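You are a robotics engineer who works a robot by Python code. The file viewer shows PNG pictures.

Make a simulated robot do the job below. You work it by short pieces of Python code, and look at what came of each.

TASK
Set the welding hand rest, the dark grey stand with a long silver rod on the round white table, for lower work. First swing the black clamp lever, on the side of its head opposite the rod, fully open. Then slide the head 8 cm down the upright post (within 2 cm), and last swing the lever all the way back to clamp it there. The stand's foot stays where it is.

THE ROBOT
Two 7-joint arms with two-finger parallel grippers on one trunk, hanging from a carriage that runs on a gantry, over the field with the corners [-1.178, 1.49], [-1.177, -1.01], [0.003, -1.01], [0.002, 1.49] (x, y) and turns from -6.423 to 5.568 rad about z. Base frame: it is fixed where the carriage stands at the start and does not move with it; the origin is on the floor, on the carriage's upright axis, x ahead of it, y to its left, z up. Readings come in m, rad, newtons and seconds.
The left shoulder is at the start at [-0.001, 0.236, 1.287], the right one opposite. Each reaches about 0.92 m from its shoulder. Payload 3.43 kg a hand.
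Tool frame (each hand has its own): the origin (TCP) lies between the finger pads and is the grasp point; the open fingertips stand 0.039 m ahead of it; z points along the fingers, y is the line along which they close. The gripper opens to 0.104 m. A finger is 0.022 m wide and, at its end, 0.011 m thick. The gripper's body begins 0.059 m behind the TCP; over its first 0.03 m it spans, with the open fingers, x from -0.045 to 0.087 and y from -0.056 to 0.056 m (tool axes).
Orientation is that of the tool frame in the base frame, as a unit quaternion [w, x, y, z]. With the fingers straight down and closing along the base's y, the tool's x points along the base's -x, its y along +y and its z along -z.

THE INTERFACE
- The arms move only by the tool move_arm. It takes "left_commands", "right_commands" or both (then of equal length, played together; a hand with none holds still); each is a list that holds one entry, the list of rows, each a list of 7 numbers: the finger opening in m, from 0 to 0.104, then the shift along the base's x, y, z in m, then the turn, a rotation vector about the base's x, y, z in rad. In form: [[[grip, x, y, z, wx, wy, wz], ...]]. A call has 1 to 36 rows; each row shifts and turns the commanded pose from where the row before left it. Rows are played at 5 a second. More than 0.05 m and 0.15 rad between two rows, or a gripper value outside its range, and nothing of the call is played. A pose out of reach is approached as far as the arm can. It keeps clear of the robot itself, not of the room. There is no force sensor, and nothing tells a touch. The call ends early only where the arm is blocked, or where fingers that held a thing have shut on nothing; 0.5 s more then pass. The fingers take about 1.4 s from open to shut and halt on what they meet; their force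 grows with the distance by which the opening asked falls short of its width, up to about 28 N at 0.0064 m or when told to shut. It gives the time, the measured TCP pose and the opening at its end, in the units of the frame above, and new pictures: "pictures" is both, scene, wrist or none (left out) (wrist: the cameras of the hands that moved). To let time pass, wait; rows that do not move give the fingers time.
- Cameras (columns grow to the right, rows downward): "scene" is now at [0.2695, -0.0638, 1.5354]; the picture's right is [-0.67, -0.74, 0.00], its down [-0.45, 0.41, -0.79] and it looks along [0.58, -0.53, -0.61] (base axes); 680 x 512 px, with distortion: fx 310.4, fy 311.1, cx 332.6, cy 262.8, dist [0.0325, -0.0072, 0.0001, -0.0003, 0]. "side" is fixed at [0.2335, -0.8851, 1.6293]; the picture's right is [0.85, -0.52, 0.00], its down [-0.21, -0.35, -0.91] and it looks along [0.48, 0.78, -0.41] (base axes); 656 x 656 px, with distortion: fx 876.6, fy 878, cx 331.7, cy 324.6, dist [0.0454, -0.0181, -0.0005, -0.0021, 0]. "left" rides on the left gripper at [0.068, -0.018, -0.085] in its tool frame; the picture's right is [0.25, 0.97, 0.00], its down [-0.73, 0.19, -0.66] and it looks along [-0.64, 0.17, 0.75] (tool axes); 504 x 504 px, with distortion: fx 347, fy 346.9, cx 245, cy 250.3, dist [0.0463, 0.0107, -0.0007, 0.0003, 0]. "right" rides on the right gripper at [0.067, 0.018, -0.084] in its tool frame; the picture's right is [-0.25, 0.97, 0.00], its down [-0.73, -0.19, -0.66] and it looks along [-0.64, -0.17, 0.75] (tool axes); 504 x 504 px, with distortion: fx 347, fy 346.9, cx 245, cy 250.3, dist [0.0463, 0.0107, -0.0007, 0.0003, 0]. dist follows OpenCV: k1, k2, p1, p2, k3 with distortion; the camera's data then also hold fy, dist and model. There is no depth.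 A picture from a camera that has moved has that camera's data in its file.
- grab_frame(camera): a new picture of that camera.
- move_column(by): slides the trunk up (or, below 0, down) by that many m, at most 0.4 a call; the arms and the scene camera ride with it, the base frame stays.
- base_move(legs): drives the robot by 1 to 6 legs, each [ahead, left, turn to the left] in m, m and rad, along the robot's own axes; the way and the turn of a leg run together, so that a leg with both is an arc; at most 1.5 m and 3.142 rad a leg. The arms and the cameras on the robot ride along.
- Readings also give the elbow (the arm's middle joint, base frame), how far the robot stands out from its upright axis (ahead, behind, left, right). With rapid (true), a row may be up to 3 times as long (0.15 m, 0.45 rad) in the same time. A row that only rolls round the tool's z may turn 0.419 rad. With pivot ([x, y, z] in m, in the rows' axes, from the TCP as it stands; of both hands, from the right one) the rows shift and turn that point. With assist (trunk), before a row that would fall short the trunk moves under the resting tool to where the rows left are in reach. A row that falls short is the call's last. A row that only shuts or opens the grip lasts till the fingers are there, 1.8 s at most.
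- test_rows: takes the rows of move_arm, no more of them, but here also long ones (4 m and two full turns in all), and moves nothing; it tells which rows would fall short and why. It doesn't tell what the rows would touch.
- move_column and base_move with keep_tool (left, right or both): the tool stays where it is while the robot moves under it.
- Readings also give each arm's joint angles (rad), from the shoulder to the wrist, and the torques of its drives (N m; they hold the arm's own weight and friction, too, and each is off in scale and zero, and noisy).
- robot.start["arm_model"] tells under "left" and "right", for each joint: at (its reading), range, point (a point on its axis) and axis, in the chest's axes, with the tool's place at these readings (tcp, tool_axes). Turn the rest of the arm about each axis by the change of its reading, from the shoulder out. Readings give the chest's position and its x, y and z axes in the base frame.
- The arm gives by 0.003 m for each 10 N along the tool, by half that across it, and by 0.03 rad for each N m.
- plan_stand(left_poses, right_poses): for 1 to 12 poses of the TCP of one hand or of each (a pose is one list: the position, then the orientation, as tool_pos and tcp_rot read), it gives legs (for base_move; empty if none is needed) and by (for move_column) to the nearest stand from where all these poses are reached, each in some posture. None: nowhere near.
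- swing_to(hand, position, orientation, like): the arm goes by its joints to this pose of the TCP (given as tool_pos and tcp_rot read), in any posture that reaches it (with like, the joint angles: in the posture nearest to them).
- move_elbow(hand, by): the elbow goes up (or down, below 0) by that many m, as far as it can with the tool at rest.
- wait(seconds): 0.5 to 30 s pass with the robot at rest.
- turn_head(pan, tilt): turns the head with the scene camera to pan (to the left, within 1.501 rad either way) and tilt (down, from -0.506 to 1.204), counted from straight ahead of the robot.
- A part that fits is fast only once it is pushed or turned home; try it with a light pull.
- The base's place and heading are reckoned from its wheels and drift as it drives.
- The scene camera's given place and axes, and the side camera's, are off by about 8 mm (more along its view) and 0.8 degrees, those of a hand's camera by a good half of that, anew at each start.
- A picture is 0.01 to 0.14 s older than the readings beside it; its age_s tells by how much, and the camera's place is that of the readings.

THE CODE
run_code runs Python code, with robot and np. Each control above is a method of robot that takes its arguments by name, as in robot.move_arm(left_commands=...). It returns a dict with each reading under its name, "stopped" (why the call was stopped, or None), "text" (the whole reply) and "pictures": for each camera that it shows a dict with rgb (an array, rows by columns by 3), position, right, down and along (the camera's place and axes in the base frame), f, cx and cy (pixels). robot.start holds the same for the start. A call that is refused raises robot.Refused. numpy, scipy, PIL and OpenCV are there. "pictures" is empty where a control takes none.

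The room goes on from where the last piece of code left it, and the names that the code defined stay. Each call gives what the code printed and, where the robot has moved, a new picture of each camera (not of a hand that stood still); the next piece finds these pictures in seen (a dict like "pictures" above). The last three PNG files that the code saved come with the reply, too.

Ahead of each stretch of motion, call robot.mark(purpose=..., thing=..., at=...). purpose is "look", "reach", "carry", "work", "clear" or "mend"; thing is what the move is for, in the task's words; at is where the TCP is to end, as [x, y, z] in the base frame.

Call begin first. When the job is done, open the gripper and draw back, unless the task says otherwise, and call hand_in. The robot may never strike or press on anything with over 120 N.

Request:
begin()

```text
The code runs in /workdir/runs/start0.
time: 0.0
left_tool_pos: [0.4761, 0.0022, 1.0006]
left_tcp_rot: [0.0, 0.001, 1.0, -0.001]
left_gripper_width: 0.1038
left_joint angles: [-0.454, 0.154, 0.841, 1.065, 1.848, 2.859, 2.302]
left_joint torques: [0.31, 17.46, 14.15, 14.35, -0.07, -0.09, 0.01]
left_elbow: [0.1621, 0.1554, 1.0708]
right_tool_pos: [0.417, -0.5045, 1.0004]
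right_tcp_rot: [0.0, 0.0, 1.0, -0.001]
right_gripper_width: 0.1039
right_joint angles: [0.571, -0.065, 1.068, 1.058, 1.848, 2.859, 1.278]
right_joint torques: [-0.63, 20.56, 16.63, 6.61, 0.06, -0.1, 0.06]
right_elbow: [0.1221, -0.3115, 1.0687]
trunk travel left (down, up): [-0.3, 0.34]
robot x, y, heading: [0.0001, -0.0002, 0.001]
stands out: [0.54, 0.098, 0.331, 0.57]
chest position: [-0.0011, 0.0007, 1.2877]
chest axes: [[1.0, 0.0, 0.0], [0.0, 1.0, 0.0], [0.0, 0.0, 1.0]]
head pan, tilt: [-0.738, 0.66]
at 0 s; pictures: scene, right, left, side
```

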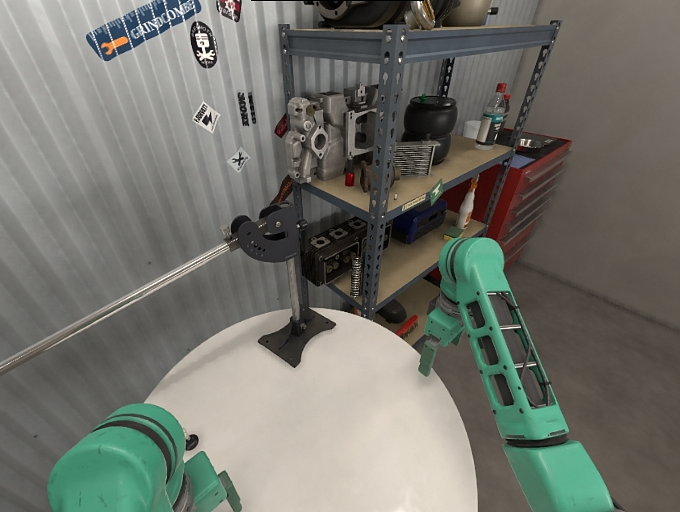

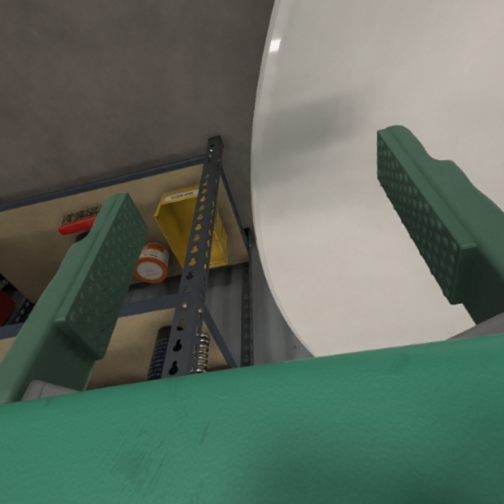

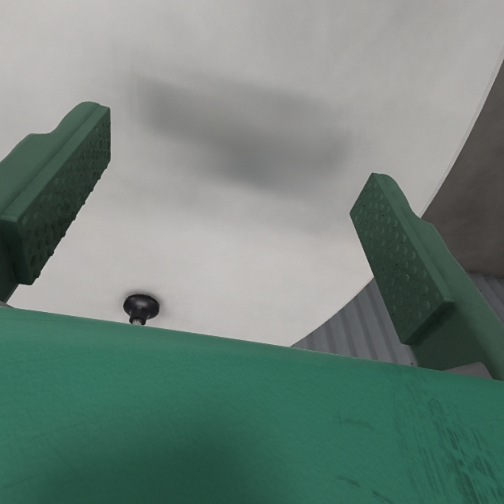

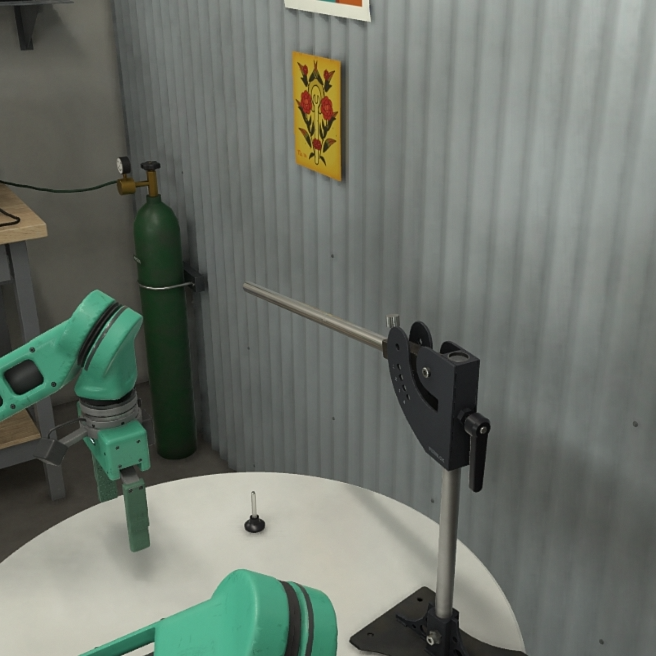

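```python
from PIL import Image
import cv2
print(robot.start.keys())
print(robot.start['arm_model'])
P=robot.start['pictures']
for k,v in P.items(): print(k,{a:b for a,b in v.items() if a!='rgb'})
def crop(p,box,s,name):
    im=Image.fromarray(np.asarray(p['rgb']).astype(np.uint8)).crop(box)
    im=im.resize((int(im.width*s),int(im.height*s)),Image.BICUBIC); im.save(name)
crop(P['side'],(360,290,520,520),5,'a.png')
crop(P['scene'],(200,180,360,380),5,'b.png')
```

```text
dict_keys(['stopped', 'text', 'time', 'left_tool_pos', 'left_tcp_rot', 'left_gripper_width', 'left_joint angles', 'left_joint torques', 'left_elbow', 'right_tool_pos', 'right_tcp_rot', 'right_gripper_width', 'right_joint angles', 'right_joint torques', 'right_elbow', 'trunk travel left (down, up)', 'robot x, y, heading', 'stands out', 'chest position', 'chest axes', 'head pan, tilt', 'pictures', 'arm_model'])
{'left': {'at': [-0.45466, 0.15289, 0.8416, 1.06535, 1.84813, 2.85867, 2.30279], 'range': [[-1.8675, 1.8675], [-1.15192, 2.16421], [-0.45379, 1.65806], [0.03491, 2.56563], [-2.86234, 2.86234], [-2.86234, 2.86234], [-3.00197, 3.00197]], 'point': [[0.0, 0.2359, 0.1028], [0.0, 0.2359, 0.0], [0.0221, 0.2251, -0.1598], [0.1623, 0.1566, -0.2164], [0.2737, 0.1021, -0.1929], [0.4768, 0.0029, -0.0726], [0.4768, 0.0029, -0.1426]], 'axis': [[0.0, 0.0, 1.0], [-0.4391, -0.8984, 0.0], [-0.4391, -0.8984, 0.0], [-0.4391, -0.8984, 0.0], [-0.7931, 0.3876, -0.4699], [-0.6441, 0.5787, 0.5001], [-0.0001, 0.0, 1.0]], 'slides': [False, False, False, False, False, False, False], 'tcp': [0.4768, 0.0029, -0.2871], 'tool_axes': [[-1.0, 0.0, -0.0001], [0.0, 1.0, 0.0], [0.0001, 0.0, -1.0]]}, 'right': {'at': [0.57055, -0.06528, 1.06832, 1.05749, 1.84778, 2.85937, 1.27723], 'range': [[-1.8675, 1.8675], [-1.15192, 2.16421], [-0.45379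, 1.65806], [0.03491, 2.56563], [-2.86234, 2.86234], [-2.86234, 2.86234], [-3.00197, 3.00197]], 'point': [[0.0, -0.2359, 0.1028], [0.0, -0.2359, 0.0], [-0.0089, -0.2302, -0.1613], [0.1228, -0.3147, -0.2167], [0.2272, -0.3817, -0.1931], [0.4174, -0.5038, -0.0727], [0.4174, -0.5038, -0.1427]], 'axis': [[0.0, 0.0, -1.0], [-0.5401, -0.8416, 0.0], [-0.5401, -0.8416, 0.0], [-0.5401, -0.8416, 0.0], [0.7427, -0.4766, 0.4703], [0.8291, -0.2507, -0.4998], [0.0004, 0.0, -1.0]], 'slides': [False, False, False, False, False, False, False], 'tcp': [0.4175, -0.5038, -0.2872], 'tool_axes': [[-1.0, 0.0001, -0.0004], [0.0001, 1.0, 0.0], [0.0004, 0.0, -1.0]]}}
scene {'position': array([ 0.2695, -0.0638,  1.5354]), 'right': array([-0.6733, -0.7394,  0.    ]), 'down': array([-0.4534,  0.4128, -0.79  ]), 'along': array([ 0.5841, -0.5318, -0.6132]), 'f': 310.4, 'cx': 332.6, 'cy': 262.8, 'fy': 311.1, 'dist': array([ 0.0325, -0.0072,  0.0001, -0.0003,  0.    ]), 'model': 'radial', 'age_s': 0.035}
right {'position': array([ 0.3496, -0.4876,  1.0847]), 'right': array([ 0.2545,  0.9671, -0.0021]), 'down': array([ 0.7296, -0.1907,  0.6567]), 'along': array([ 0.6347, -0.1687, -0.7541]), 'f': 347.0, 'cx': 245.0, 'cy': 250.3, 'fy': 346.9, 'dist': array([ 0.0463,  0.0107, -0.0007,  0.0003,  0.    ]), 'model': 'radial', 'age_s': 0.02}
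left {'position': array([ 0.4088, -0.0152,  1.0842]), 'right': array([-2.537e-01,  9.673e-01,  8.000e-04]), 'down': array([0.7297, 0.1909, 0.6566]), 'along': array([ 0.6349,  0.1673, -0.7543]), 'f': 347.0, 'cx': 245.0, 'cy': 250.3, 'fy': 346.9, 'dist': array([ 0.0463,  0.0107, -0.0007,  0.0003,  0.    ]), 'model': 'radial', 'age_s': 0.042}
side {'position': array([ 0.2335, -0.8851,  1.6293]), 'right': array([ 0.8518, -0.5238,  0.    ]), 'down': array([-0.2132, -0.3468, -0.9134]), 'along': array([ 0.4785,  0.7781, -0.4071]), 'f': 876.6, 'cx': 331.7, 'cy': 324.6, 'fy': 878.0, 'dist': array([ 0.0454, -0.0181, -0.0005, -0.0021,  0.    ]), 'model': 'radial', 'age_s': 0.053}
at 0 s; pictures: a.png, b.png
```

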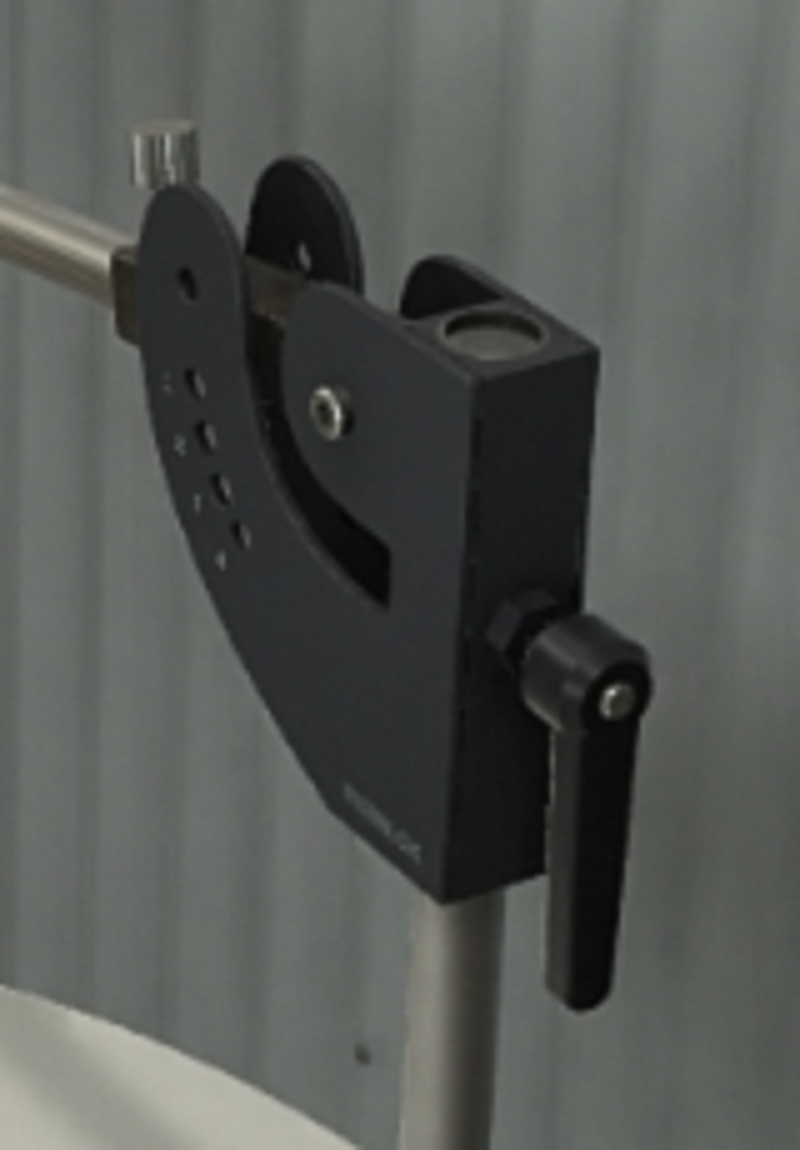

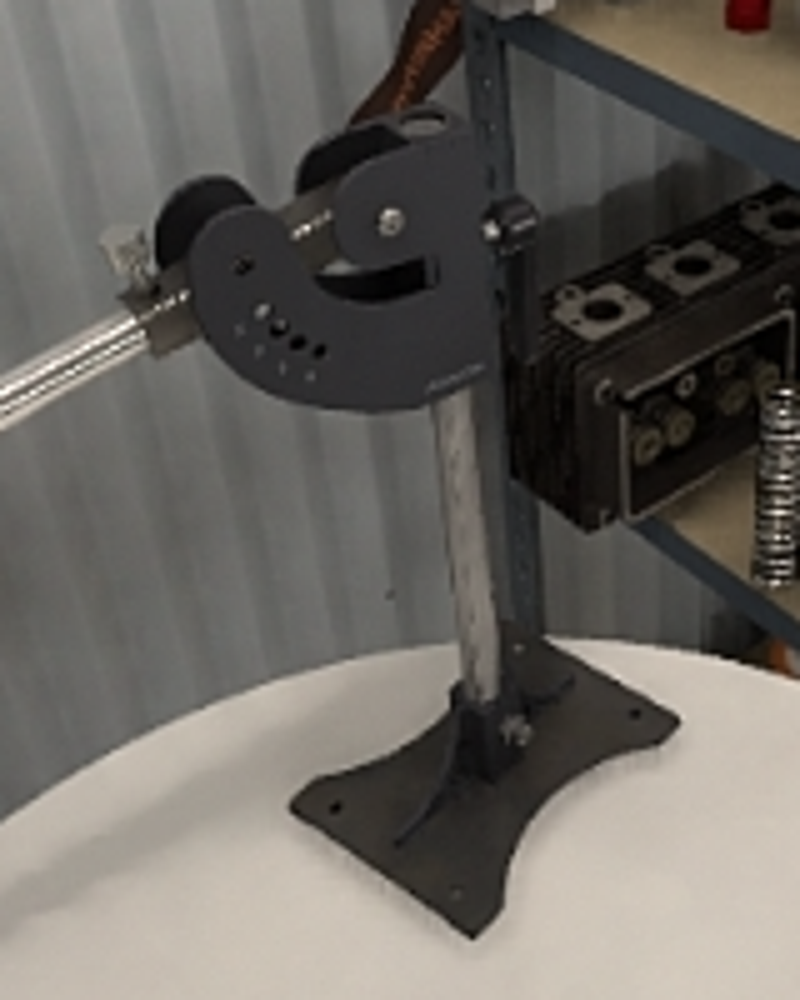

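```python
def K(p): return np.array([[p['f'],0,p['cx']],[0,p.get('fy',p['f']),p['cy']],[0,0,1.]])
def Rm(p):
    R=np.array([p['right'],p['down'],p['along']],float); u,s,v=np.linalg.svd(R); return u@v
def ray(p,uv):
    n=cv2.undistortPoints(np.array([[uv]],float),K(p),np.array(p['dist'],float))[0,0]
    d=Rm(p).T@np.array([n[0],n[1],1]); return np.array(p['position'],float),d/np.linalg.norm(d)
def proj(p,X):
    X=np.atleast_2d(np.array(X,float)); c=(X-p['position'])@Rm(p).T
    return cv2.projectPoints(c,np.zeros(3),np.zeros(3),K(p),np.array(p['dist'],float))[0][:,0]
def tri(obs):
    A=np.zeros((3,3));b=np.zeros(3);rs=[ray(p,uv) for p,uv in obs]
    for o,d in rs:
        M=np.eye(3)-np.outer(d,d);A+=M;b+=M@o
    X=np.linalg.solve(A,b)
    return X,[round(float(np.linalg.norm(np.cross(X-o,d))),4) for o,d in rs]
np.set_printoptions(precision=4,suppress=True)
S=lambda x,y:(360+x/5-.5,290+y/5-.5); C=lambda x,y:(200+x/5-.5,180+y/5-.5)
F={'bolt':(S(328,412),C(390,220)),'top':(S(493,332),C(424,123)),'hole':(S(186,283),C(243,265)),'hub':(S(617,698),C(535,215)),'tip':(S(580,1005),C(527,362)),'knob':(S(165,135),C(122,238)),'botcorner':(S(442,903),C(488,382)),'topcorner':(S(474,378),C(474,131)),'bbolt':((431,639),C(517,732)),'h1':(S(196,383),C(262,312)),'h4':(S(241,535),C(319,351)),'footL':((349,640),C(474,938)),'footF':((423,586),C(290,806)),'knob2':((254,524),(191,441))}
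for k,(a,b) in F.items(): print(k,*tri([(P['side'],a),(P['scene'],b)]))
crop(P['side'],(330,540,540,656),5,'a.png')
crop(P['scene'],(0,0,680,512),2,'b.png')
```

```text
bolt [ 0.6871 -0.3117  1.2558] [0.0019, 0.0019]
top [ 0.7019 -0.3391  1.2791] [0.0027, 0.0027]
hole [ 0.6933 -0.257   1.258 ] [0.0025, 0.0025]
hub [ 0.698  -0.3828  1.2261] [0.003, 0.003]
tip [ 0.7008 -0.3761  1.1566] [0.0029, 0.0029]
knob [ 0.7099 -0.2256  1.274 ] [0.0027, 0.0027]
botcorner [ 0.6899 -0.3481  1.1665] [0.0032, 0.0032]
topcorner [ 0.688  -0.3505  1.2778] [0.0032, 0.0032]
bbolt [ 0.6848 -0.3443  0.9624] [0.0023, 0.0023]
h1 [ 0.6937 -0.2606  1.2374] [0.0026, 0.0026]
h4 [ 0.6926 -0.2789  1.2126] [0.0023, 0.0023]
footL [ 0.6289 -0.2735  0.9305] [0.0034, 0.0034]
footF [ 0.7452 -0.2507  0.9336] [0.0042, 0.0042]
knob2 [ 0.6306 -0.0449  0.9358] [0.0033, 0.0033]
at 0 s; pictures: a.png, b.png
```

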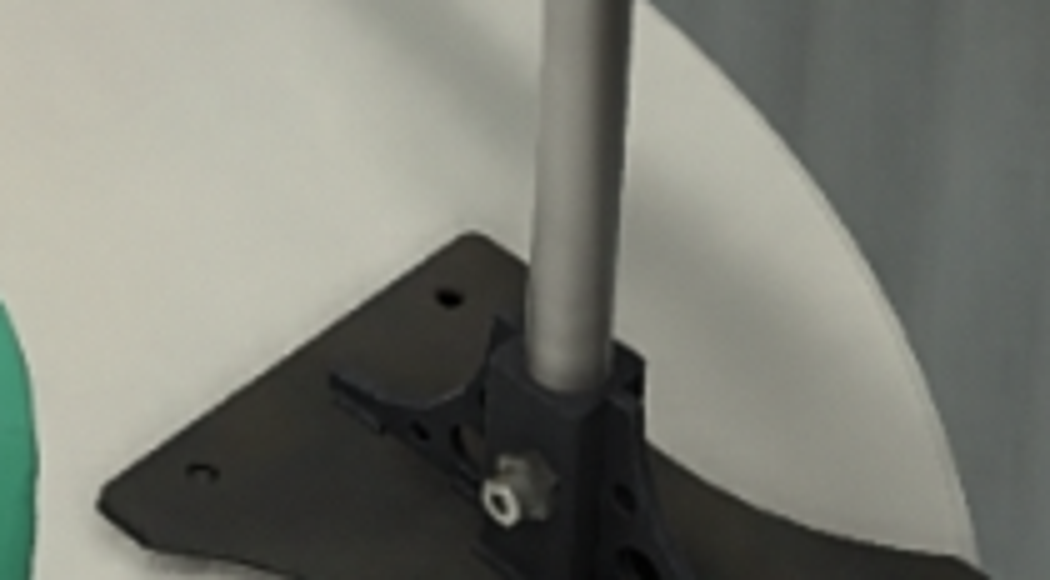

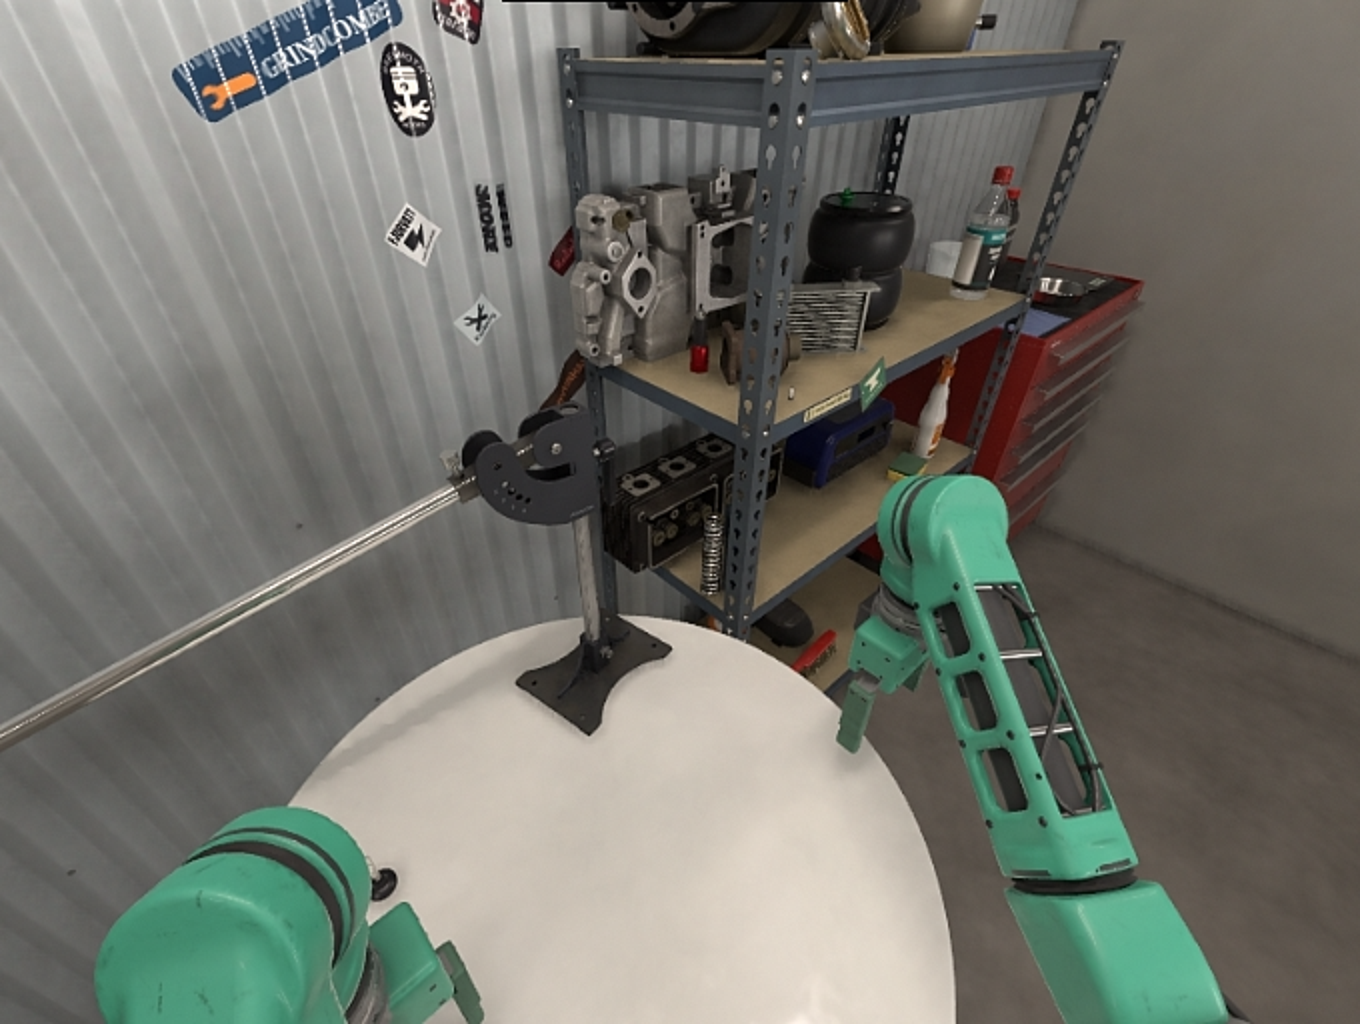

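```python
def plane(p,a,b):
    o,d1=ray(p,a);_,d2=ray(p,b);n=np.cross(d1,d2);return o,n/np.linalg.norm(n)
o1,n1=plane(P['side'],(246,286),(384,344)); o2,n2=plane(P['scene'],(0,368),(228,246))
d=np.cross(n1,n2);d/=np.linalg.norm(d);print('rod dir',d)
for uv in [(246,286),(384,344)]:
    o,r=ray(P['side'],uv);t=(o2-o)@n2/(r@n2);print(o+t*r)
def onz(p,uv,z):
    o,r=ray(p,uv);return o+r*(z-o[2])/r[2]
print('shelf foot',onz(P['right'],(214,139),0),onz(P['right'],(249,230),0))
for z in (0.6,0.8,1.0,1.2,1.5): print(z,onz(P['scene'],(377,218),z))
for uv in [(377,218),(394,30),(369,315),(284,25),(556,22)]:
    o,r=ray(P['scene'],uv);print(uv,r, r[1]/r[0])
for uv in [(214,139),(180,370)]:
    o,r=ray(P['right'],uv);print(uv,r, r[1]/r[0])
for c in [(290,806),(474,938),(681,722),(540,640),(335,806),(458,892),(636,714)]: print(onz(P['scene'],C(*c),0.931))
for uv in [(146,400),(230,327),(310,308),(380,325),(440,380),(477,490)]: print('table',onz(P['scene'],uv,0.927))
```

```text
rod dir [ 0.1366  0.9666 -0.2168]
[0.6617 0.0086 1.2409]
[ 0.6105 -0.3539  1.3222]
shelf foot [ 0.7767 -0.7058  0.    ] [ 1.1638 -0.6879  0.    ]
0.6 [ 1.3052 -1.3687  0.6   ]
0.8 [ 1.0838 -1.0897  0.8   ]
1.0 [ 0.8623 -0.8107  1.    ]
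1.2 [ 0.6409 -0.5317  1.2   ]
1.5 [ 0.3087 -0.1132  1.5   ]
(377, 218) [ 0.5421 -0.683  -0.4896] -1.2598926986296446
(394, 30) [ 0.6259 -0.7795 -0.025 ] -1.245417697560403
(369, 315) [ 0.4206 -0.5381 -0.7304] -1.2795495180751304
(284, 25) [ 0.816  -0.5779 -0.0152] -0.7082544377952676
(556, 22) [ 0.3159 -0.9487 -0.0119] -3.002943160559571
(214, 139) [ 0.3601 -0.184  -0.9146] -0.5109239161255981
(180, 370) [ 0.7802 -0.3857 -0.4924] -0.49437555127981864
[ 0.7419 -0.2508  0.931 ]
[ 0.6248 -0.2728  0.931 ]
[ 0.6538 -0.4244  0.931 ]
[ 0.7465 -0.4072  0.931 ]
[ 0.7274 -0.2667  0.931 ]
[ 0.6487 -0.2816  0.931 ]
[ 0.6731 -0.411   0.931 ]
table [ 0.7694 -0.0098  0.927 ]
table [ 0.8285 -0.2238  0.927 ]
table [ 0.7437 -0.4133  0.927 ]
table [ 0.5781 -0.5075  0.927 ]
table [ 0.3923 -0.4867  0.927 ]
table [ 0.2447 -0.3599  0.927 ]
at 0 s; pictures: none, as the robot has not moved
```

```python
for z in (1.25,1.256):
    a=onz(P['side'],(246,286),z);b=onz(P['side'],(384,344),z);print(a,b,np.degrees(np.arctan2(-(a-b)[0],(a-b)[1])))
    a=onz(P['scene'],(0,368),z);b=onz(P['scene'],(228,246),z);print(a,b,np.degrees(np.arctan2(-(a-b)[0],(a-b)[1])))
for c in [(474,378),(598,347),(340,287),(450,255)]: print(onz(P['side'],S(*c),1.278))
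for c in [(474,131),(400,146),(440,103),(360,125)]: print(onz(P['scene'],C(*c),1.278))
def avg(cam,n=8):
    ps=[robot.grab_frame(camera=cam)['pictures'][cam] for i in range(n)]
    p=dict(ps[-1]);p['rgb']=np.mean([q['rgb'] for q in ps],0);return p
def cropg(p,box,s,name,g=0.6):
    a=(np.asarray(p['rgb'],float)/255)**g*255
    im=Image.fromarray(a.astype(np.uint8)).crop(box)
    im=im.resize((int(im.width*s),int(im.height*s)),Image.BICUBIC); im.save(name)
side0=avg('side');scene0=avg('scene')
cropg(side0,(420,330,510,500),7,'a.png');cropg(scene0,(220,190,320,270),10,'b.png')
```

```text
[ 0.6517 -0.0123  1.25  ] [ 0.6992 -0.2289  1.25  ] 12.354587646526802
[0.641  0.0583 1.25  ] [ 0.6868 -0.2168  1.25  ] 9.459629801377178
[ 0.6451 -0.0261  1.256 ] [ 0.6918 -0.2393  1.256 ] 12.354587646526824
[0.6332 0.0557 1.256 ] [ 0.6781 -0.2136  1.256 ] 9.459629801377197
[ 0.6932 -0.3464  1.278 ]
[ 0.7201 -0.3484  1.278 ]
[ 0.6957 -0.3038  1.278 ]
[ 0.722  -0.3035  1.278 ]
[ 0.6817 -0.3476  1.278 ]
[ 0.69   -0.3218  1.278 ]
[ 0.7074 -0.3515  1.278 ]
[ 0.7125 -0.3203  1.278 ]
at 0 s; pictures: a.png, b.png
```

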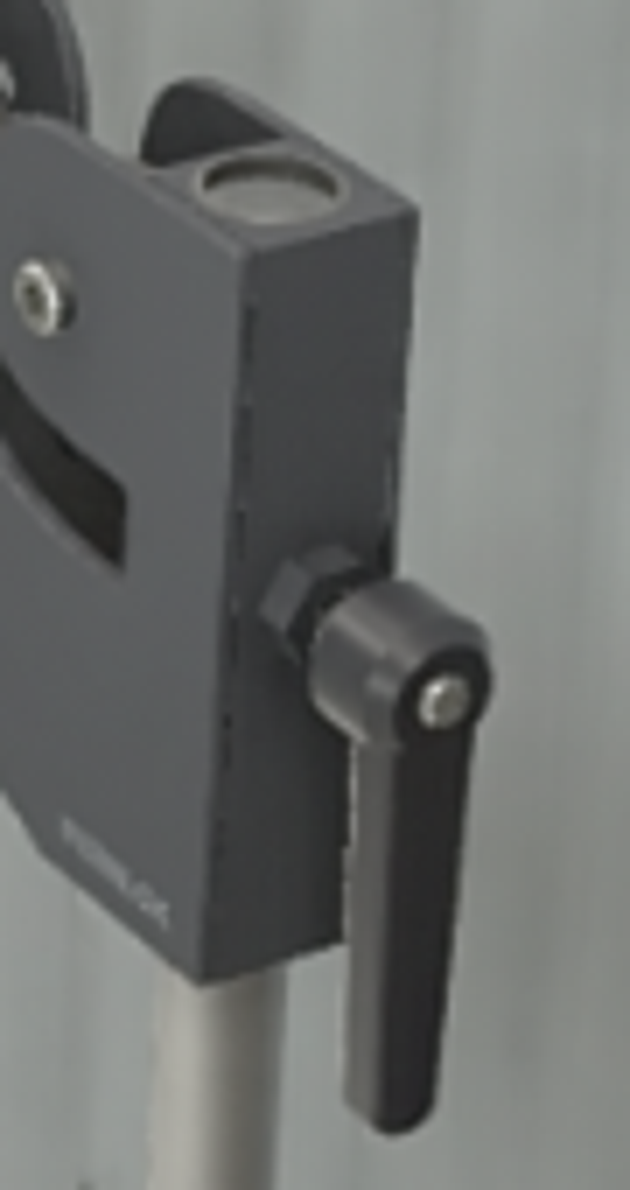

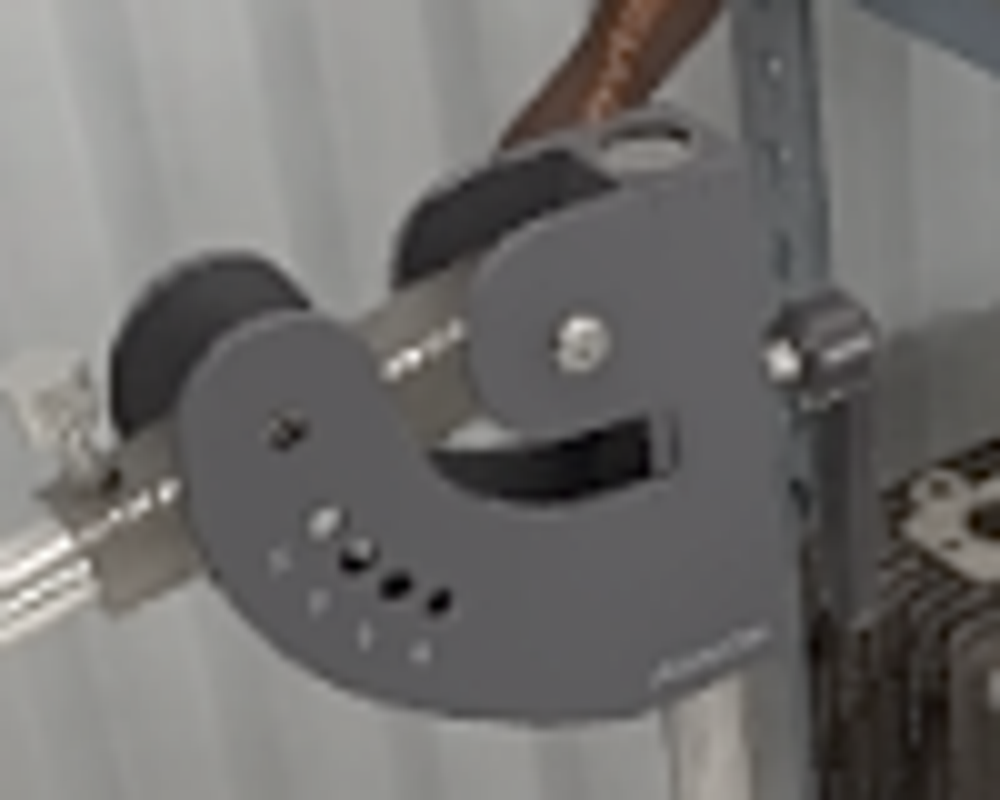

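```python
from scipy.spatial.transform import Rotation as Ro
from scipy.optimize import least_squares
AM=robot.start['arm_model']
def fk(h,q):
    m=AM[h];R=np.eye(3);t=np.zeros(3);pts=[];ax=[]
    for i in range(7):
        p=np.array(m['point'][i]);a=np.array(m['axis'][i]);a=a/np.linalg.norm(a)
        pts.append(R@p+t);ax.append(R@a)
        Ri=Ro.from_rotvec(a*(q[i]-m['at'][i])).as_matrix()
        t=t+R@(p-Ri@p);R=R@Ri
    return R@np.array(m['tcp'])+t,R@np.array(m['tool_axes']).T,np.array(pts),np.array(ax)
def ik(h,p,R,q0,base):
    Rb=Ro.from_rotvec([0,0,base[3]]).as_matrix();pl=Rb.T@(p-np.array(base[:3]));Rl=Rb.T@R
    rg=np.array(AM[h]['range'])
    def f(q):
        a,b,_,_=fk(h,q);return np.r_[(a-pl)*10,Ro.from_matrix(b@Rl.T).as_rotvec()*2,(q-q0)*0.01]
    s=least_squares(f,np.clip(q0,rg[:,0]+1e-4,rg[:,1]-1e-4),bounds=(rg[:,0],rg[:,1]))
    pts=fk(h,s.x)[2]@Rb.T+base[:3]
    return s.x,np.linalg.norm(s.fun[:6]),pts
yaw=np.radians(4.5);ax=np.array([np.sin(yaw),np.cos(yaw),0]);up=np.array([0,0,1.])
hub=np.array([0.698,-0.383,1.226])
RA=np.array([up,np.cross(ax,up),ax]).T;RB=np.array([-up,-np.cross(ax,up),ax]).T
pg=hub-0.019*ax-0.028*up
rng=np.random.default_rng(0);rg=np.array(AM['right']['range'])
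q0=np.array(AM['right']['at'])
for base in [(0,-0.3,1.287,0.4),(0,-0.4,1.287,0.3),(0,-0.45,1.287,0.5)]:
    for n,R in (('A',RA),('B',RB)):
        Rb=Ro.from_rotvec([0,0,base[3]]).as_matrix();p0,R0,_,_=fk('right',q0);p0=Rb@p0+base[:3];R0=Rb@R0
        q=q0.copy();w=Ro.from_matrix(R@R0.T).as_rotvec();em=0
        for s in np.linspace(0,1,16)[1:]:
            q,e,pts=ik('right',p0+(pg-p0)*s,Ro.from_rotvec(w*s).as_matrix()@R0,q,base);em=max(em,e)
        print(base,n,round(np.linalg.norm(w),2),q,round(e,4),round(em,4),'elbow',pts[3],'wrist',pts[5])
```

```text
(0, -0.3, 1.287, 0.4) A 2.39 [ 0.5411  1.8855 -0.4538  0.0349  2.8623  2.8623  3.002 ] 1.4371 1.4371 elbow [ 0.4078 -0.5621  1.3517] wrist [ 0.7748 -0.6142  1.2751]
(0, -0.3, 1.287, 0.4) B 1.84 [0.5161 1.0459 0.7031 0.0349 2.8623 2.8623 0.3335] 1.4235 1.4235 elbow [ 0.3823 -0.5512  1.2715] wrist [ 0.7558 -0.5947  1.3144]
(0, -0.4, 1.287, 0.3) A 2.33 [ 0.2897  1.7599 -0.2727  0.0349  2.8623  2.8623  3.002 ] 1.7834 1.7834 elbow [ 0.3927 -0.622   1.3412] wrist [ 0.7671 -0.6181  1.2853]
(0, -0.4, 1.287, 0.3) B 1.89 [ 0.2402  1.2136 -0.2276  1.1613  2.8623  2.8623  0.76  ] 1.5673 1.5673 elbow [ 0.3761 -0.607   1.1724] wrist [ 0.7118 -0.5869  1.3462]
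(0, -0.45, 1.287, 0.5) A 2.46 [ 0.436   1.8937 -0.4538  0.0349  2.8623  2.8623  3.002 ] 1.8219 1.8219 elbow [ 0.431  -0.6366  1.3543] wrist [ 0.8015 -0.6128  1.2808]
(0, -0.45, 1.287, 0.5) B 1.8 [ 0.3784  1.0768 -0.2275  1.4434  2.8623  2.8623  0.9299] 1.5547 1.5547 elbow [ 0.3994 -0.622   1.1316] wrist [ 0.7047 -0.5847  1.3523]
at 0 s; pictures: none, as the robot has not moved
```

```python
def sols(h,p,R,base,n=30):
    rg=np.array(AM[h]['range']);out=[]
    for i in range(n):
        q,e,pts=ik(h,p,R,rng.uniform(rg[:,0],rg[:,1]),base)
        if e<0.01: out.append((q,pts))
    return out
for base in [(0,-0.3,1.287,0.4),(0,-0.45,1.287,0.5)]:
    for n,R in (('A',RA),('B',RB)):
        o=sols('right',pg,R,base);o.sort(key=lambda a:(np.sign(a[0][5]),a[0][1]))
        print(base,n)
        for q,pts in o: print('  ',np.round(q,2),'elbow',np.round(pts[3],2))
```

```text
(0, -0.3, 1.287, 0.4) A
   [ 0.57  0.38  1.28  0.03  2.26 -2.04  2.38] elbow [ 0.31 -0.55  1.19]
   [ 0.57  0.38  0.87  0.62  2.28 -2.03  2.55] elbow [ 0.31 -0.55  1.12]
   [ 0.57  0.38  1.28  0.03  2.26 -2.04  2.38] elbow [ 0.31 -0.55  1.19]
   [ 0.57  0.44  0.67  0.82  2.28 -2.03  2.61] elbow [ 0.32 -0.56  1.1 ]
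   [ 0.57  0.48  0.56  0.91  2.28 -2.03  2.63] elbow [ 0.32 -0.56  1.09]
   [ 0.57  0.51  0.47  0.99  2.28 -2.03  2.65] elbow [ 0.32 -0.56  1.09]
   [ 0.57  0.36  1.24  0.13 -2.24  2.04 -2.1 ] elbow [ 0.31 -0.55  1.18]
   [ 0.57  0.37  0.9   0.59 -2.22  2.03 -1.95] elbow [ 0.31 -0.55  1.12]
   [ 0.57  0.52  0.44  1.01 -2.21  2.03 -1.84] elbow [ 0.32 -0.56  1.09]
   [ 0.57  0.56  0.36  1.07 -2.21  2.03 -1.83] elbow [ 0.32 -0.56  1.08]
   [ 0.57  0.57  0.34  1.09 -2.21  2.03 -1.83] elbow [ 0.33 -0.56  1.08]
   [ 0.57  0.67  0.1   1.25 -2.21  2.03 -1.8 ] elbow [ 0.33 -0.56  1.07]
   [ 0.57  0.73 -0.02  1.32 -2.21  2.02 -1.79] elbow [ 0.33 -0.56  1.07]
   [ 0.57  0.73 -0.03  1.33 -2.21  2.02 -1.79] elbow [ 0.33 -0.56  1.07]
   [ 0.57  0.9  -0.37  1.5  -2.21  2.02 -1.79] elbow [ 0.33 -0.56  1.07]
(0, -0.3, 1.287, 0.4) B
   [ 0.57  0.35  1.02  0.45  2.27 -2.03 -0.64] elbow [ 0.31 -0.55  1.14]
   [ 0.57  0.36  0.94  0.54  2.27 -2.03 -0.61] elbow [ 0.31 -0.55  1.13]
   [ 0.57  0.38  1.28  0.03  2.26 -2.04 -0.76] elbow [ 0.31 -0.55  1.19]
   [ 0.57  0.38  0.87  0.63  2.28 -2.03 -0.59] elbow [ 0.31 -0.55  1.12]
   [ 0.57  0.4   0.81  0.69  2.28 -2.03 -0.57] elbow [ 0.32 -0.55  1.12]
   [ 0.57  0.43  0.69  0.8   2.28 -2.03 -0.54] elbow [ 0.32 -0.56  1.1 ]
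   [ 0.57  0.49  0.51  0.96  2.28 -2.03 -0.5 ] elbow [ 0.32 -0.56  1.09]
   [ 0.57  0.61  0.23  1.16  2.28 -2.03 -0.46] elbow [ 0.33 -0.56  1.07]
   [ 0.57  0.65  0.14  1.22  2.28 -2.03 -0.45] elbow [ 0.33 -0.56  1.07]
   [ 0.57  0.72 -0.01  1.31  2.28 -2.02 -0.44] elbow [ 0.33 -0.56  1.07]
   [ 0.57  0.95 -0.45  1.53  2.28 -2.02 -0.44] elbow [ 0.33 -0.56  1.07]
   [ 0.57  0.35  1.1   0.34 -2.23  2.03  1.11] elbow [ 0.31 -0.55  1.15]
   [ 0.57  0.35  1.05  0.42 -2.23  2.03  1.13] elbow [ 0.31 -0.55  1.14]
   [ 0.57  0.59  0.27  1.13 -2.21  2.03  1.32] elbow [ 0.33 -0.56  1.08]
   [ 0.57  0.65  0.14  1.22 -2.21  2.03  1.34] elbow [ 0.33 -0.56  1.07]
   [ 0.57  0.72 -0.01  1.31 -2.21  2.02  1.35] elbow [ 0.33 -0.56  1.07]
   [ 0.57  0.73 -0.03  1.32 -2.21  2.02  1.35] elbow [ 0.33 -0.56  1.07]
   [ 0.57  0.82 -0.21  1.42 -2.21  2.02  1.35] elbow [ 0.33 -0.56  1.07]
(0, -0.45, 1.287, 0.5) A
   [ 0.43  0.18  1.35  0.25  2.06 -1.71  2.3 ] elbow [ 0.3  -0.64  1.16]
   [ 0.43  0.18  1.21  0.45  2.05 -1.71  2.36] elbow [ 0.31 -0.64  1.13]
   [ 0.43  0.19  1.12  0.55  2.05 -1.71  2.39] elbow [ 0.31 -0.64  1.12]
   [ 0.43  0.19  1.12  0.56  2.05 -1.71  2.4 ] elbow [ 0.31 -0.64  1.12]
   [ 0.43  0.25  0.89  0.79  2.04 -1.72  2.47] elbow [ 0.32 -0.64  1.1 ]
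   [ 0.43  0.29  0.77  0.91  2.04 -1.72  2.5 ] elbow [ 0.32 -0.64  1.09]
   [ 0.43  0.29  0.77  0.91  2.04 -1.72  2.5 ] elbow [ 0.32 -0.64  1.09]
   [ 0.43  0.3   0.75  0.92 -2.16  1.72 -1.69] elbow [ 0.32 -0.64  1.08]
   [ 0.43  0.32  0.71  0.96 -2.16  1.72 -1.68] elbow [ 0.32 -0.64  1.08]
   [ 0.43  0.35  0.63  1.02 -2.16  1.72 -1.67] elbow [ 0.32 -0.64  1.08]
   [ 0.43  0.36  0.61  1.04 -2.16  1.72 -1.66] elbow [ 0.32 -0.64  1.07]
   [ 0.43  0.44  0.41  1.19 -2.17  1.73 -1.63] elbow [ 0.33 -0.64  1.06]
   [ 0.43  0.44  0.4   1.19 -2.17  1.73 -1.63] elbow [ 0.33 -0.64  1.06]
   [ 0.43  0.46  0.36  1.22 -2.17  1.73 -1.62] elbow [ 0.33 -0.64  1.06]
   [ 0.43  0.47  0.35  1.23 -2.17  1.73 -1.62] elbow [ 0.33 -0.64  1.06]
   [ 0.43  0.71 -0.17  1.54 -2.18  1.73 -1.58] elbow [ 0.33 -0.64  1.05]
   [ 0.43  0.77 -0.29  1.6  -2.18  1.73 -1.58] elbow [ 0.33 -0.64  1.05]
   [ 0.43  0.81 -0.36  1.63 -2.18  1.73 -1.58] elbow [ 0.33 -0.64  1.05]
(0, -0.45, 1.287, 0.5) B
   [ 0.43  0.18  1.21  0.45  2.05 -1.71 -0.78] elbow [ 0.31 -0.64  1.14]
   [ 0.43  0.21  1.47  0.03  2.07 -1.71 -0.91] elbow [ 0.3  -0.64  1.18]
   [ 0.43  0.29  0.78  0.89  2.04 -1.72 -0.65] elbow [ 0.32 -0.64  1.09]
   [ 0.43  0.31  0.74  0.93  2.04 -1.72 -0.63] elbow [ 0.32 -0.64  1.08]
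   [ 0.43  0.34  0.65  1.    2.04 -1.72 -0.62] elbow [ 0.32 -0.64  1.08]
   [ 0.43  0.4   0.5   1.12  2.03 -1.72 -0.59] elbow [ 0.33 -0.64  1.07]
   [ 0.43  0.51  0.25  1.3   2.03 -1.73 -0.55] elbow [ 0.33 -0.64  1.05]
   [ 0.43  0.54  0.18  1.34  2.03 -1.73 -0.54] elbow [ 0.33 -0.64  1.05]
   [ 0.43  0.56  0.14  1.37  2.03 -1.73 -0.54] elbow [ 0.33 -0.64  1.05]
   [ 0.43  0.66 -0.06  1.48  2.03 -1.73 -0.52] elbow [ 0.33 -0.64  1.05]
   [ 0.43  0.74 -0.23  1.57  2.03 -1.73 -0.52] elbow [ 0.33 -0.64  1.05]
   [ 0.43  0.18  1.38  0.2  -2.12  1.71  1.24] elbow [ 0.3  -0.64  1.16]
   [ 0.43  0.19  1.44  0.1  -2.12  1.71  1.21] elbow [ 0.3  -0.64  1.18]
   [ 0.43  0.21  1.03  0.65 -2.14  1.71  1.38] elbow [ 0.31 -0.64  1.11]
   [ 0.43  0.32  0.7   0.96 -2.16  1.72  1.46] elbow [ 0.32 -0.64  1.08]
   [ 0.43  0.42  0.45  1.16 -2.17  1.72  1.51] elbow [ 0.33 -0.64  1.06]
   [ 0.43  0.73 -0.2   1.55 -2.18  1.73  1.56] elbow [ 0.33 -0.64  1.05]
   [ 0.43  0.86 -0.45  1.67 -2.18  1.73  1.55] elbow [ 0.33 -0.64  1.05]
at 0 s; pictures: none, as the robot has not moved
```

```python
def quat(R):
    x,y,z,w=Ro.from_matrix(R).as_quat();return [float(w),float(x),float(y),float(z)]
def rotq(q): return Ro.from_quat([q[1],q[2],q[3],q[0]]).as_matrix()
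B1=(0,-0.32,1.2877,0.4);B0=(0,0,1.2877,0)
Rb=Ro.from_rotvec([0,0,B1[3]]).as_matrix()
pre=np.array([0.635,-0.462,1.198])
p_sw=Rb.T@(pre-[0,B1[1],0]);R_sw=Rb.T@RA
q_sw,e,pts=ik('right',p_sw,R_sw,np.array([0.57,0.1,1.0,0.9,2.28,-2.03,2.6]),B0)
print(p_sw,q_sw,e,pts[5])
pa=fk('right',q0)[0];pb=fk('right',q_sw)[0]
for s in np.linspace(0,1,11):
    p,R,pts,_=fk('right',q0+(q_sw-q0)*s)
    t=np.clip((p-pa)@(pb-pa)/np.sum((pb-pa)**2),0,1)
    print(round(s,1),p+B0[:3],R[:,2],round(np.linalg.norm(p-pa-t*(pb-pa)),3))
r=robot.test_rows(right_commands=[[[0.05,*(p_sw-robot.start['right_tool_pos']),*Ro.from_matrix(R_sw@rotq(robot.start['right_tcp_rot']).T).as_rotvec()]]]);print(r['text'])
```

```text
[ 0.5296 -0.3781  1.198 ] [ 0.6574  0.1242  0.9892  0.8477  2.3898 -2.1568  2.7172] 2.509524565997013e-05 [ 0.4308 -0.5685  1.198 ]
0.0 [ 0.4175 -0.5038  1.0005] [ 0.0004  0.     -1.    ] 0.0
0.1 [ 0.4094 -0.5902  1.0143] [-0.0463 -0.3731 -0.9266] 0.088
0.2 [ 0.4273 -0.6655  1.0569] [ 0.029  -0.694  -0.7194] 0.172
0.3 [ 0.4659 -0.7133  1.1202] [ 0.2012 -0.8869 -0.4159] 0.246
0.4 [ 0.5146 -0.7234  1.192 ] [ 0.4209 -0.9042 -0.0725] 0.296
0.5 [ 0.5606 -0.6942  1.2586] [ 0.6289 -0.7377  0.2456] 0.31
0.6 [ 0.5927 -0.6325  1.3064] [ 0.7725 -0.4197  0.4766] 0.283
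0.7 [ 0.6038 -0.5524  1.3256] [ 0.8189 -0.0161  0.5737] 0.228
0.8 [ 0.5929 -0.472   1.3116] [0.7635 0.3891 0.5155] 0.16
0.9 [ 0.5651 -0.4092  1.2662] [0.6295 0.712  0.3111] 0.083
1.0 [ 0.5296 -0.3781  1.198 ] [0.4605 0.8877 0.    ] 0.0
right hand would fall short: row 1 (row 1: joint 4, 6 at its end (1 is at the shoulder); short by 0.212 m and 1.937 rad; another posture of the arm reaches the last pose; with assist the robot looks for a place from which the rows are in reach)
at 0 s; pictures: scene, side
```

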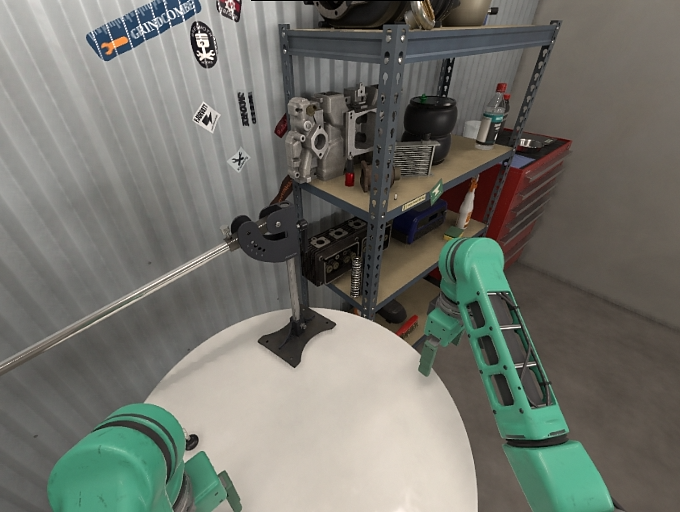

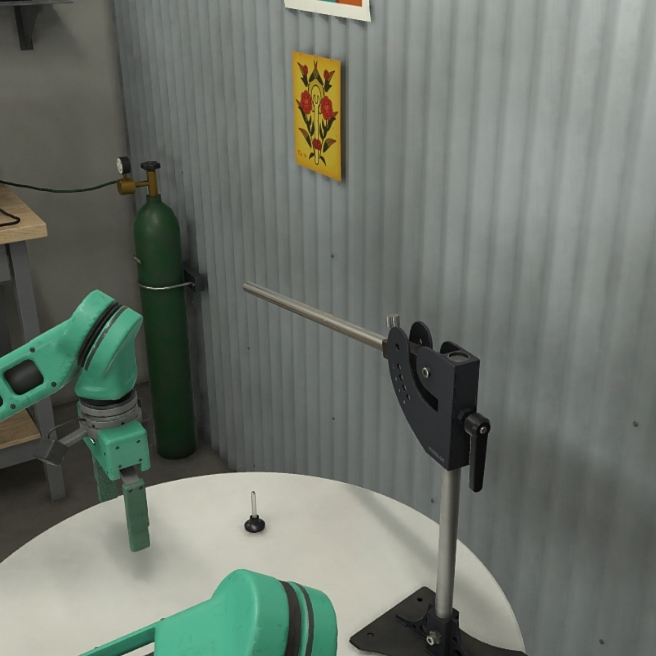

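```python
def rows_from(p,R,poses,grips):
    rows=[]
    for (p2,R2),g in zip(poses,grips):
        rows.append([float(g),*map(float,p2-p),*map(float,Ro.from_matrix(R2@R.T).as_rotvec())]);p,R=p2,R2
    return rows
ss=np.linspace(0,1,401);Rs=[fk('right',q0+(q_sw-q0)*s)[1] for s in ss]
cum=np.r_[0,np.cumsum([np.linalg.norm(Ro.from_matrix(b@a.T).as_rotvec()) for a,b in zip(Rs,Rs[1:])])];print(cum[-1])
poses=[]
for s in np.interp(np.linspace(0,cum[-1],37)[1:],cum,ss):
    p,R,_,_=fk('right',q0+(q_sw-q0)*s);poses.append((p+B0[:3],R))
rows=rows_from(np.array(robot.start['right_tool_pos']),rotq(robot.start['right_tcp_rot']),poses,np.linspace(0.104,0.05,36))
print(np.abs(np.linalg.norm(np.array(rows)[:,4:],axis=1)).max())
print(robot.test_rows(right_commands=[rows])['text'])
```

```text
4.171295456766943
0.11586603647109849
every row is in reach
at 0 s; pictures: scene, side
```

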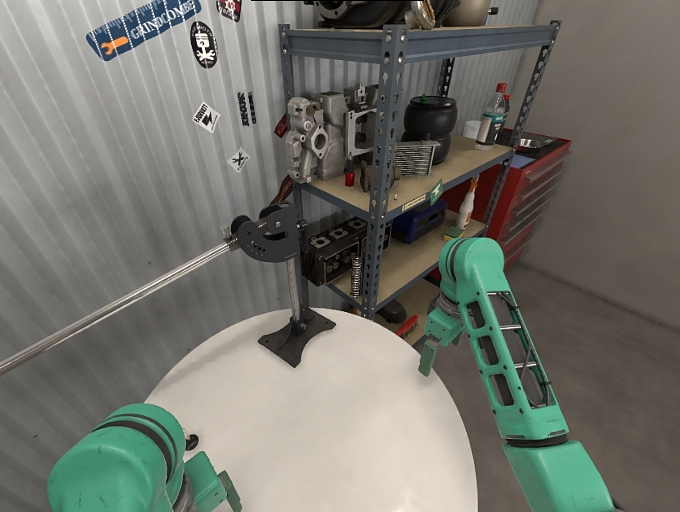

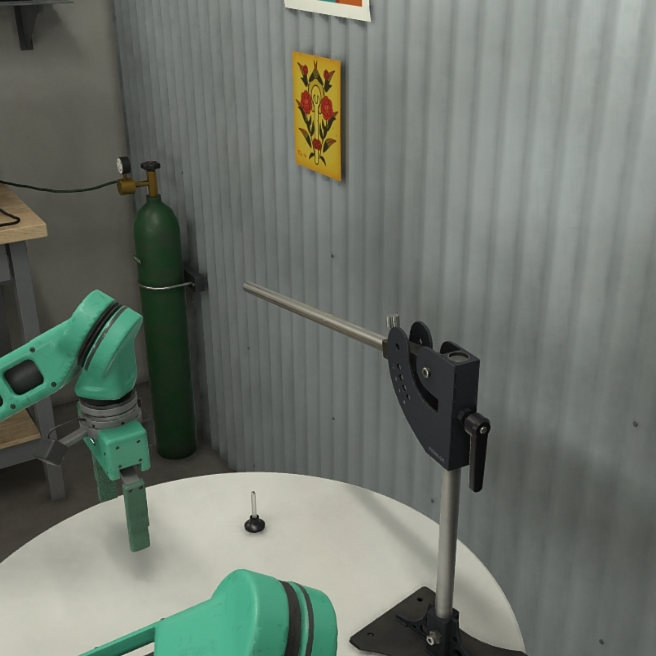

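```python
robot.mark(purpose='reach',thing='black clamp lever',at=[float(x) for x in pg])
r=robot.move_arm(right_commands=[rows],pictures='both');print(r['text']);r1=r
```

```text
time: 8.1
left_tool_pos: [0.476, 0.0022, 1.0005]
left_tcp_rot: [0.0, 0.001, 1.0, -0.001]
left_gripper_width: 0.1038
left_joint angles: [-0.454, 0.154, 0.838, 1.068, 1.85, 2.855, 2.306]
left_joint torques: [0.13, 17.37, 14.83, 14.16, -0.07, -0.07, -0.03]
left_elbow: [0.1621, 0.1554, 1.0708]
right_tool_pos: [0.5286, -0.3792, 1.1988]
right_tcp_rot: [-0.364, 0.606, 0.367, 0.605]
right_gripper_width: 0.0491
right_joint angles: [0.658, 0.035, 1.347, 0.466, 2.372, -2.166, 2.604]
right_joint torques: [-0.15, 23.26, 17.34, 6.64, 1.28, 0.57, 0.02]
right_elbow: [0.1319, -0.3406, 1.1338]
right joints allow a turn about the tool's z of: [0.524, -5.76]
trunk travel left (down, up): [-0.3, 0.34]
robot x, y, heading: [0.0001, -0.0002, 0.001]
stands out: [0.575, 0.099, 0.331, 0.627]
chest position: [-0.0014, -0.0001, 1.2867]
chest axes: [[1.0, 0.0, 0.0], [0.0, 1.0, 0.0], [0.0, 0.0, 1.0]]
head pan, tilt: [-0.738, 0.66]
at 8 s; pictures: scene, right, side
```

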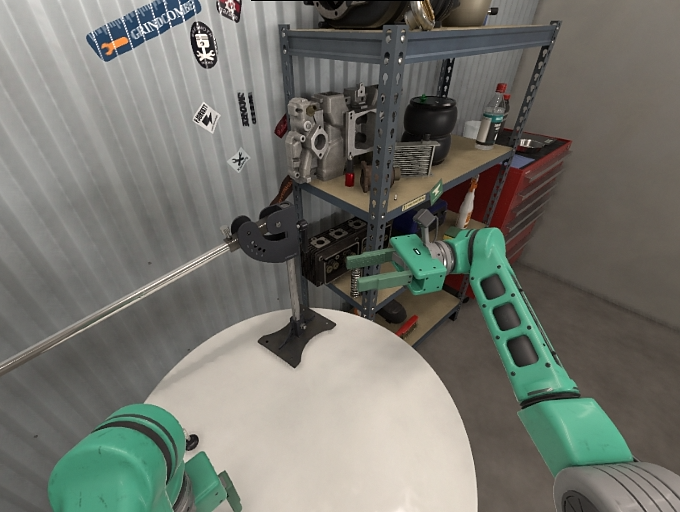

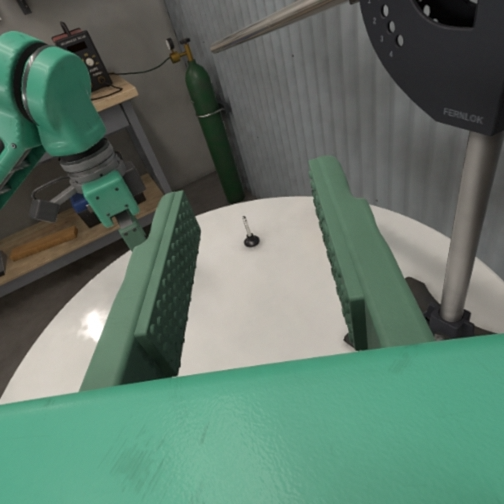

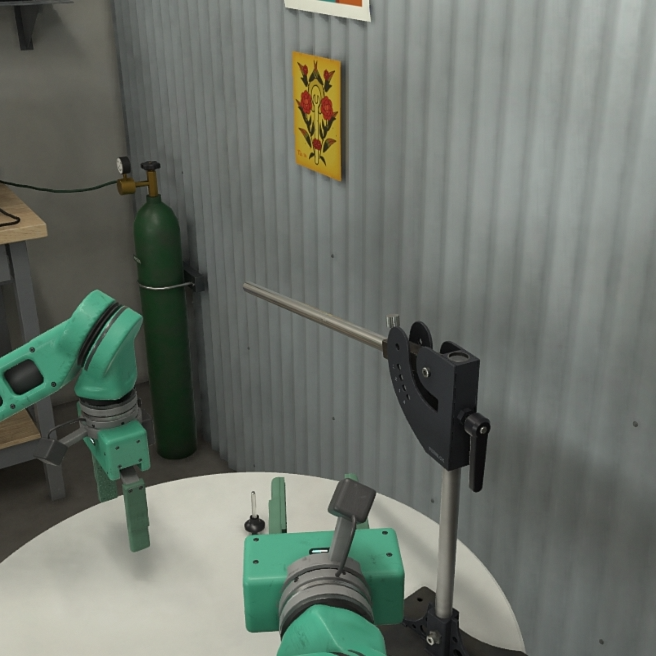

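```python
V1={k:dict(v) for k,v in seen.items()}
r=robot.base_move(legs=[[-0.066,-0.3157,0.4]]);print(r['text']);r2=r
```

```text
time: 10.6
left_tool_pos: [0.4359, -0.1339, 1.0004]
left_tcp_rot: [-0.001, -0.2, 0.98, -0.001]
left_gripper_width: 0.1038
left_joint angles: [-0.454, 0.154, 0.838, 1.068, 1.85, 2.855, 2.306]
left_joint torques: [-0.25, 18.22, 14.27, 14.49, -0.09, -0.07, 0.05]
left_elbow: [0.0849, -0.1186, 1.0705]
right_tool_pos: [0.6338, -0.4641, 1.1999]
right_tcp_rot: [-0.478, 0.519, 0.482, 0.519]
right_gripper_width: 0.0491
right_joint angles: [0.658, 0.035, 1.347, 0.466, 2.372, -2.164, 2.604]
right_joint torques: [-0.57, 22.76, 17.46, 6.67, 1.35, 0.56, 0.06]
right_elbow: [0.256, -0.5847, 1.134]
trunk travel left (down, up): [-0.301, 0.339]
robot x, y, heading: [-0.0006, -0.3245, 0.403]
stands out: [0.575, 0.099, 0.33, 0.627]
chest position: [-0.0023, -0.3245, 1.2864]
chest axes: [[0.92, 0.3918, 0.0], [-0.3918, 0.92, -0.0002], [-0.0001, 0.0002, 1.0]]
head pan, tilt: [-0.738, 0.66]
at 11 s; pictures: scene, right, left, side
```

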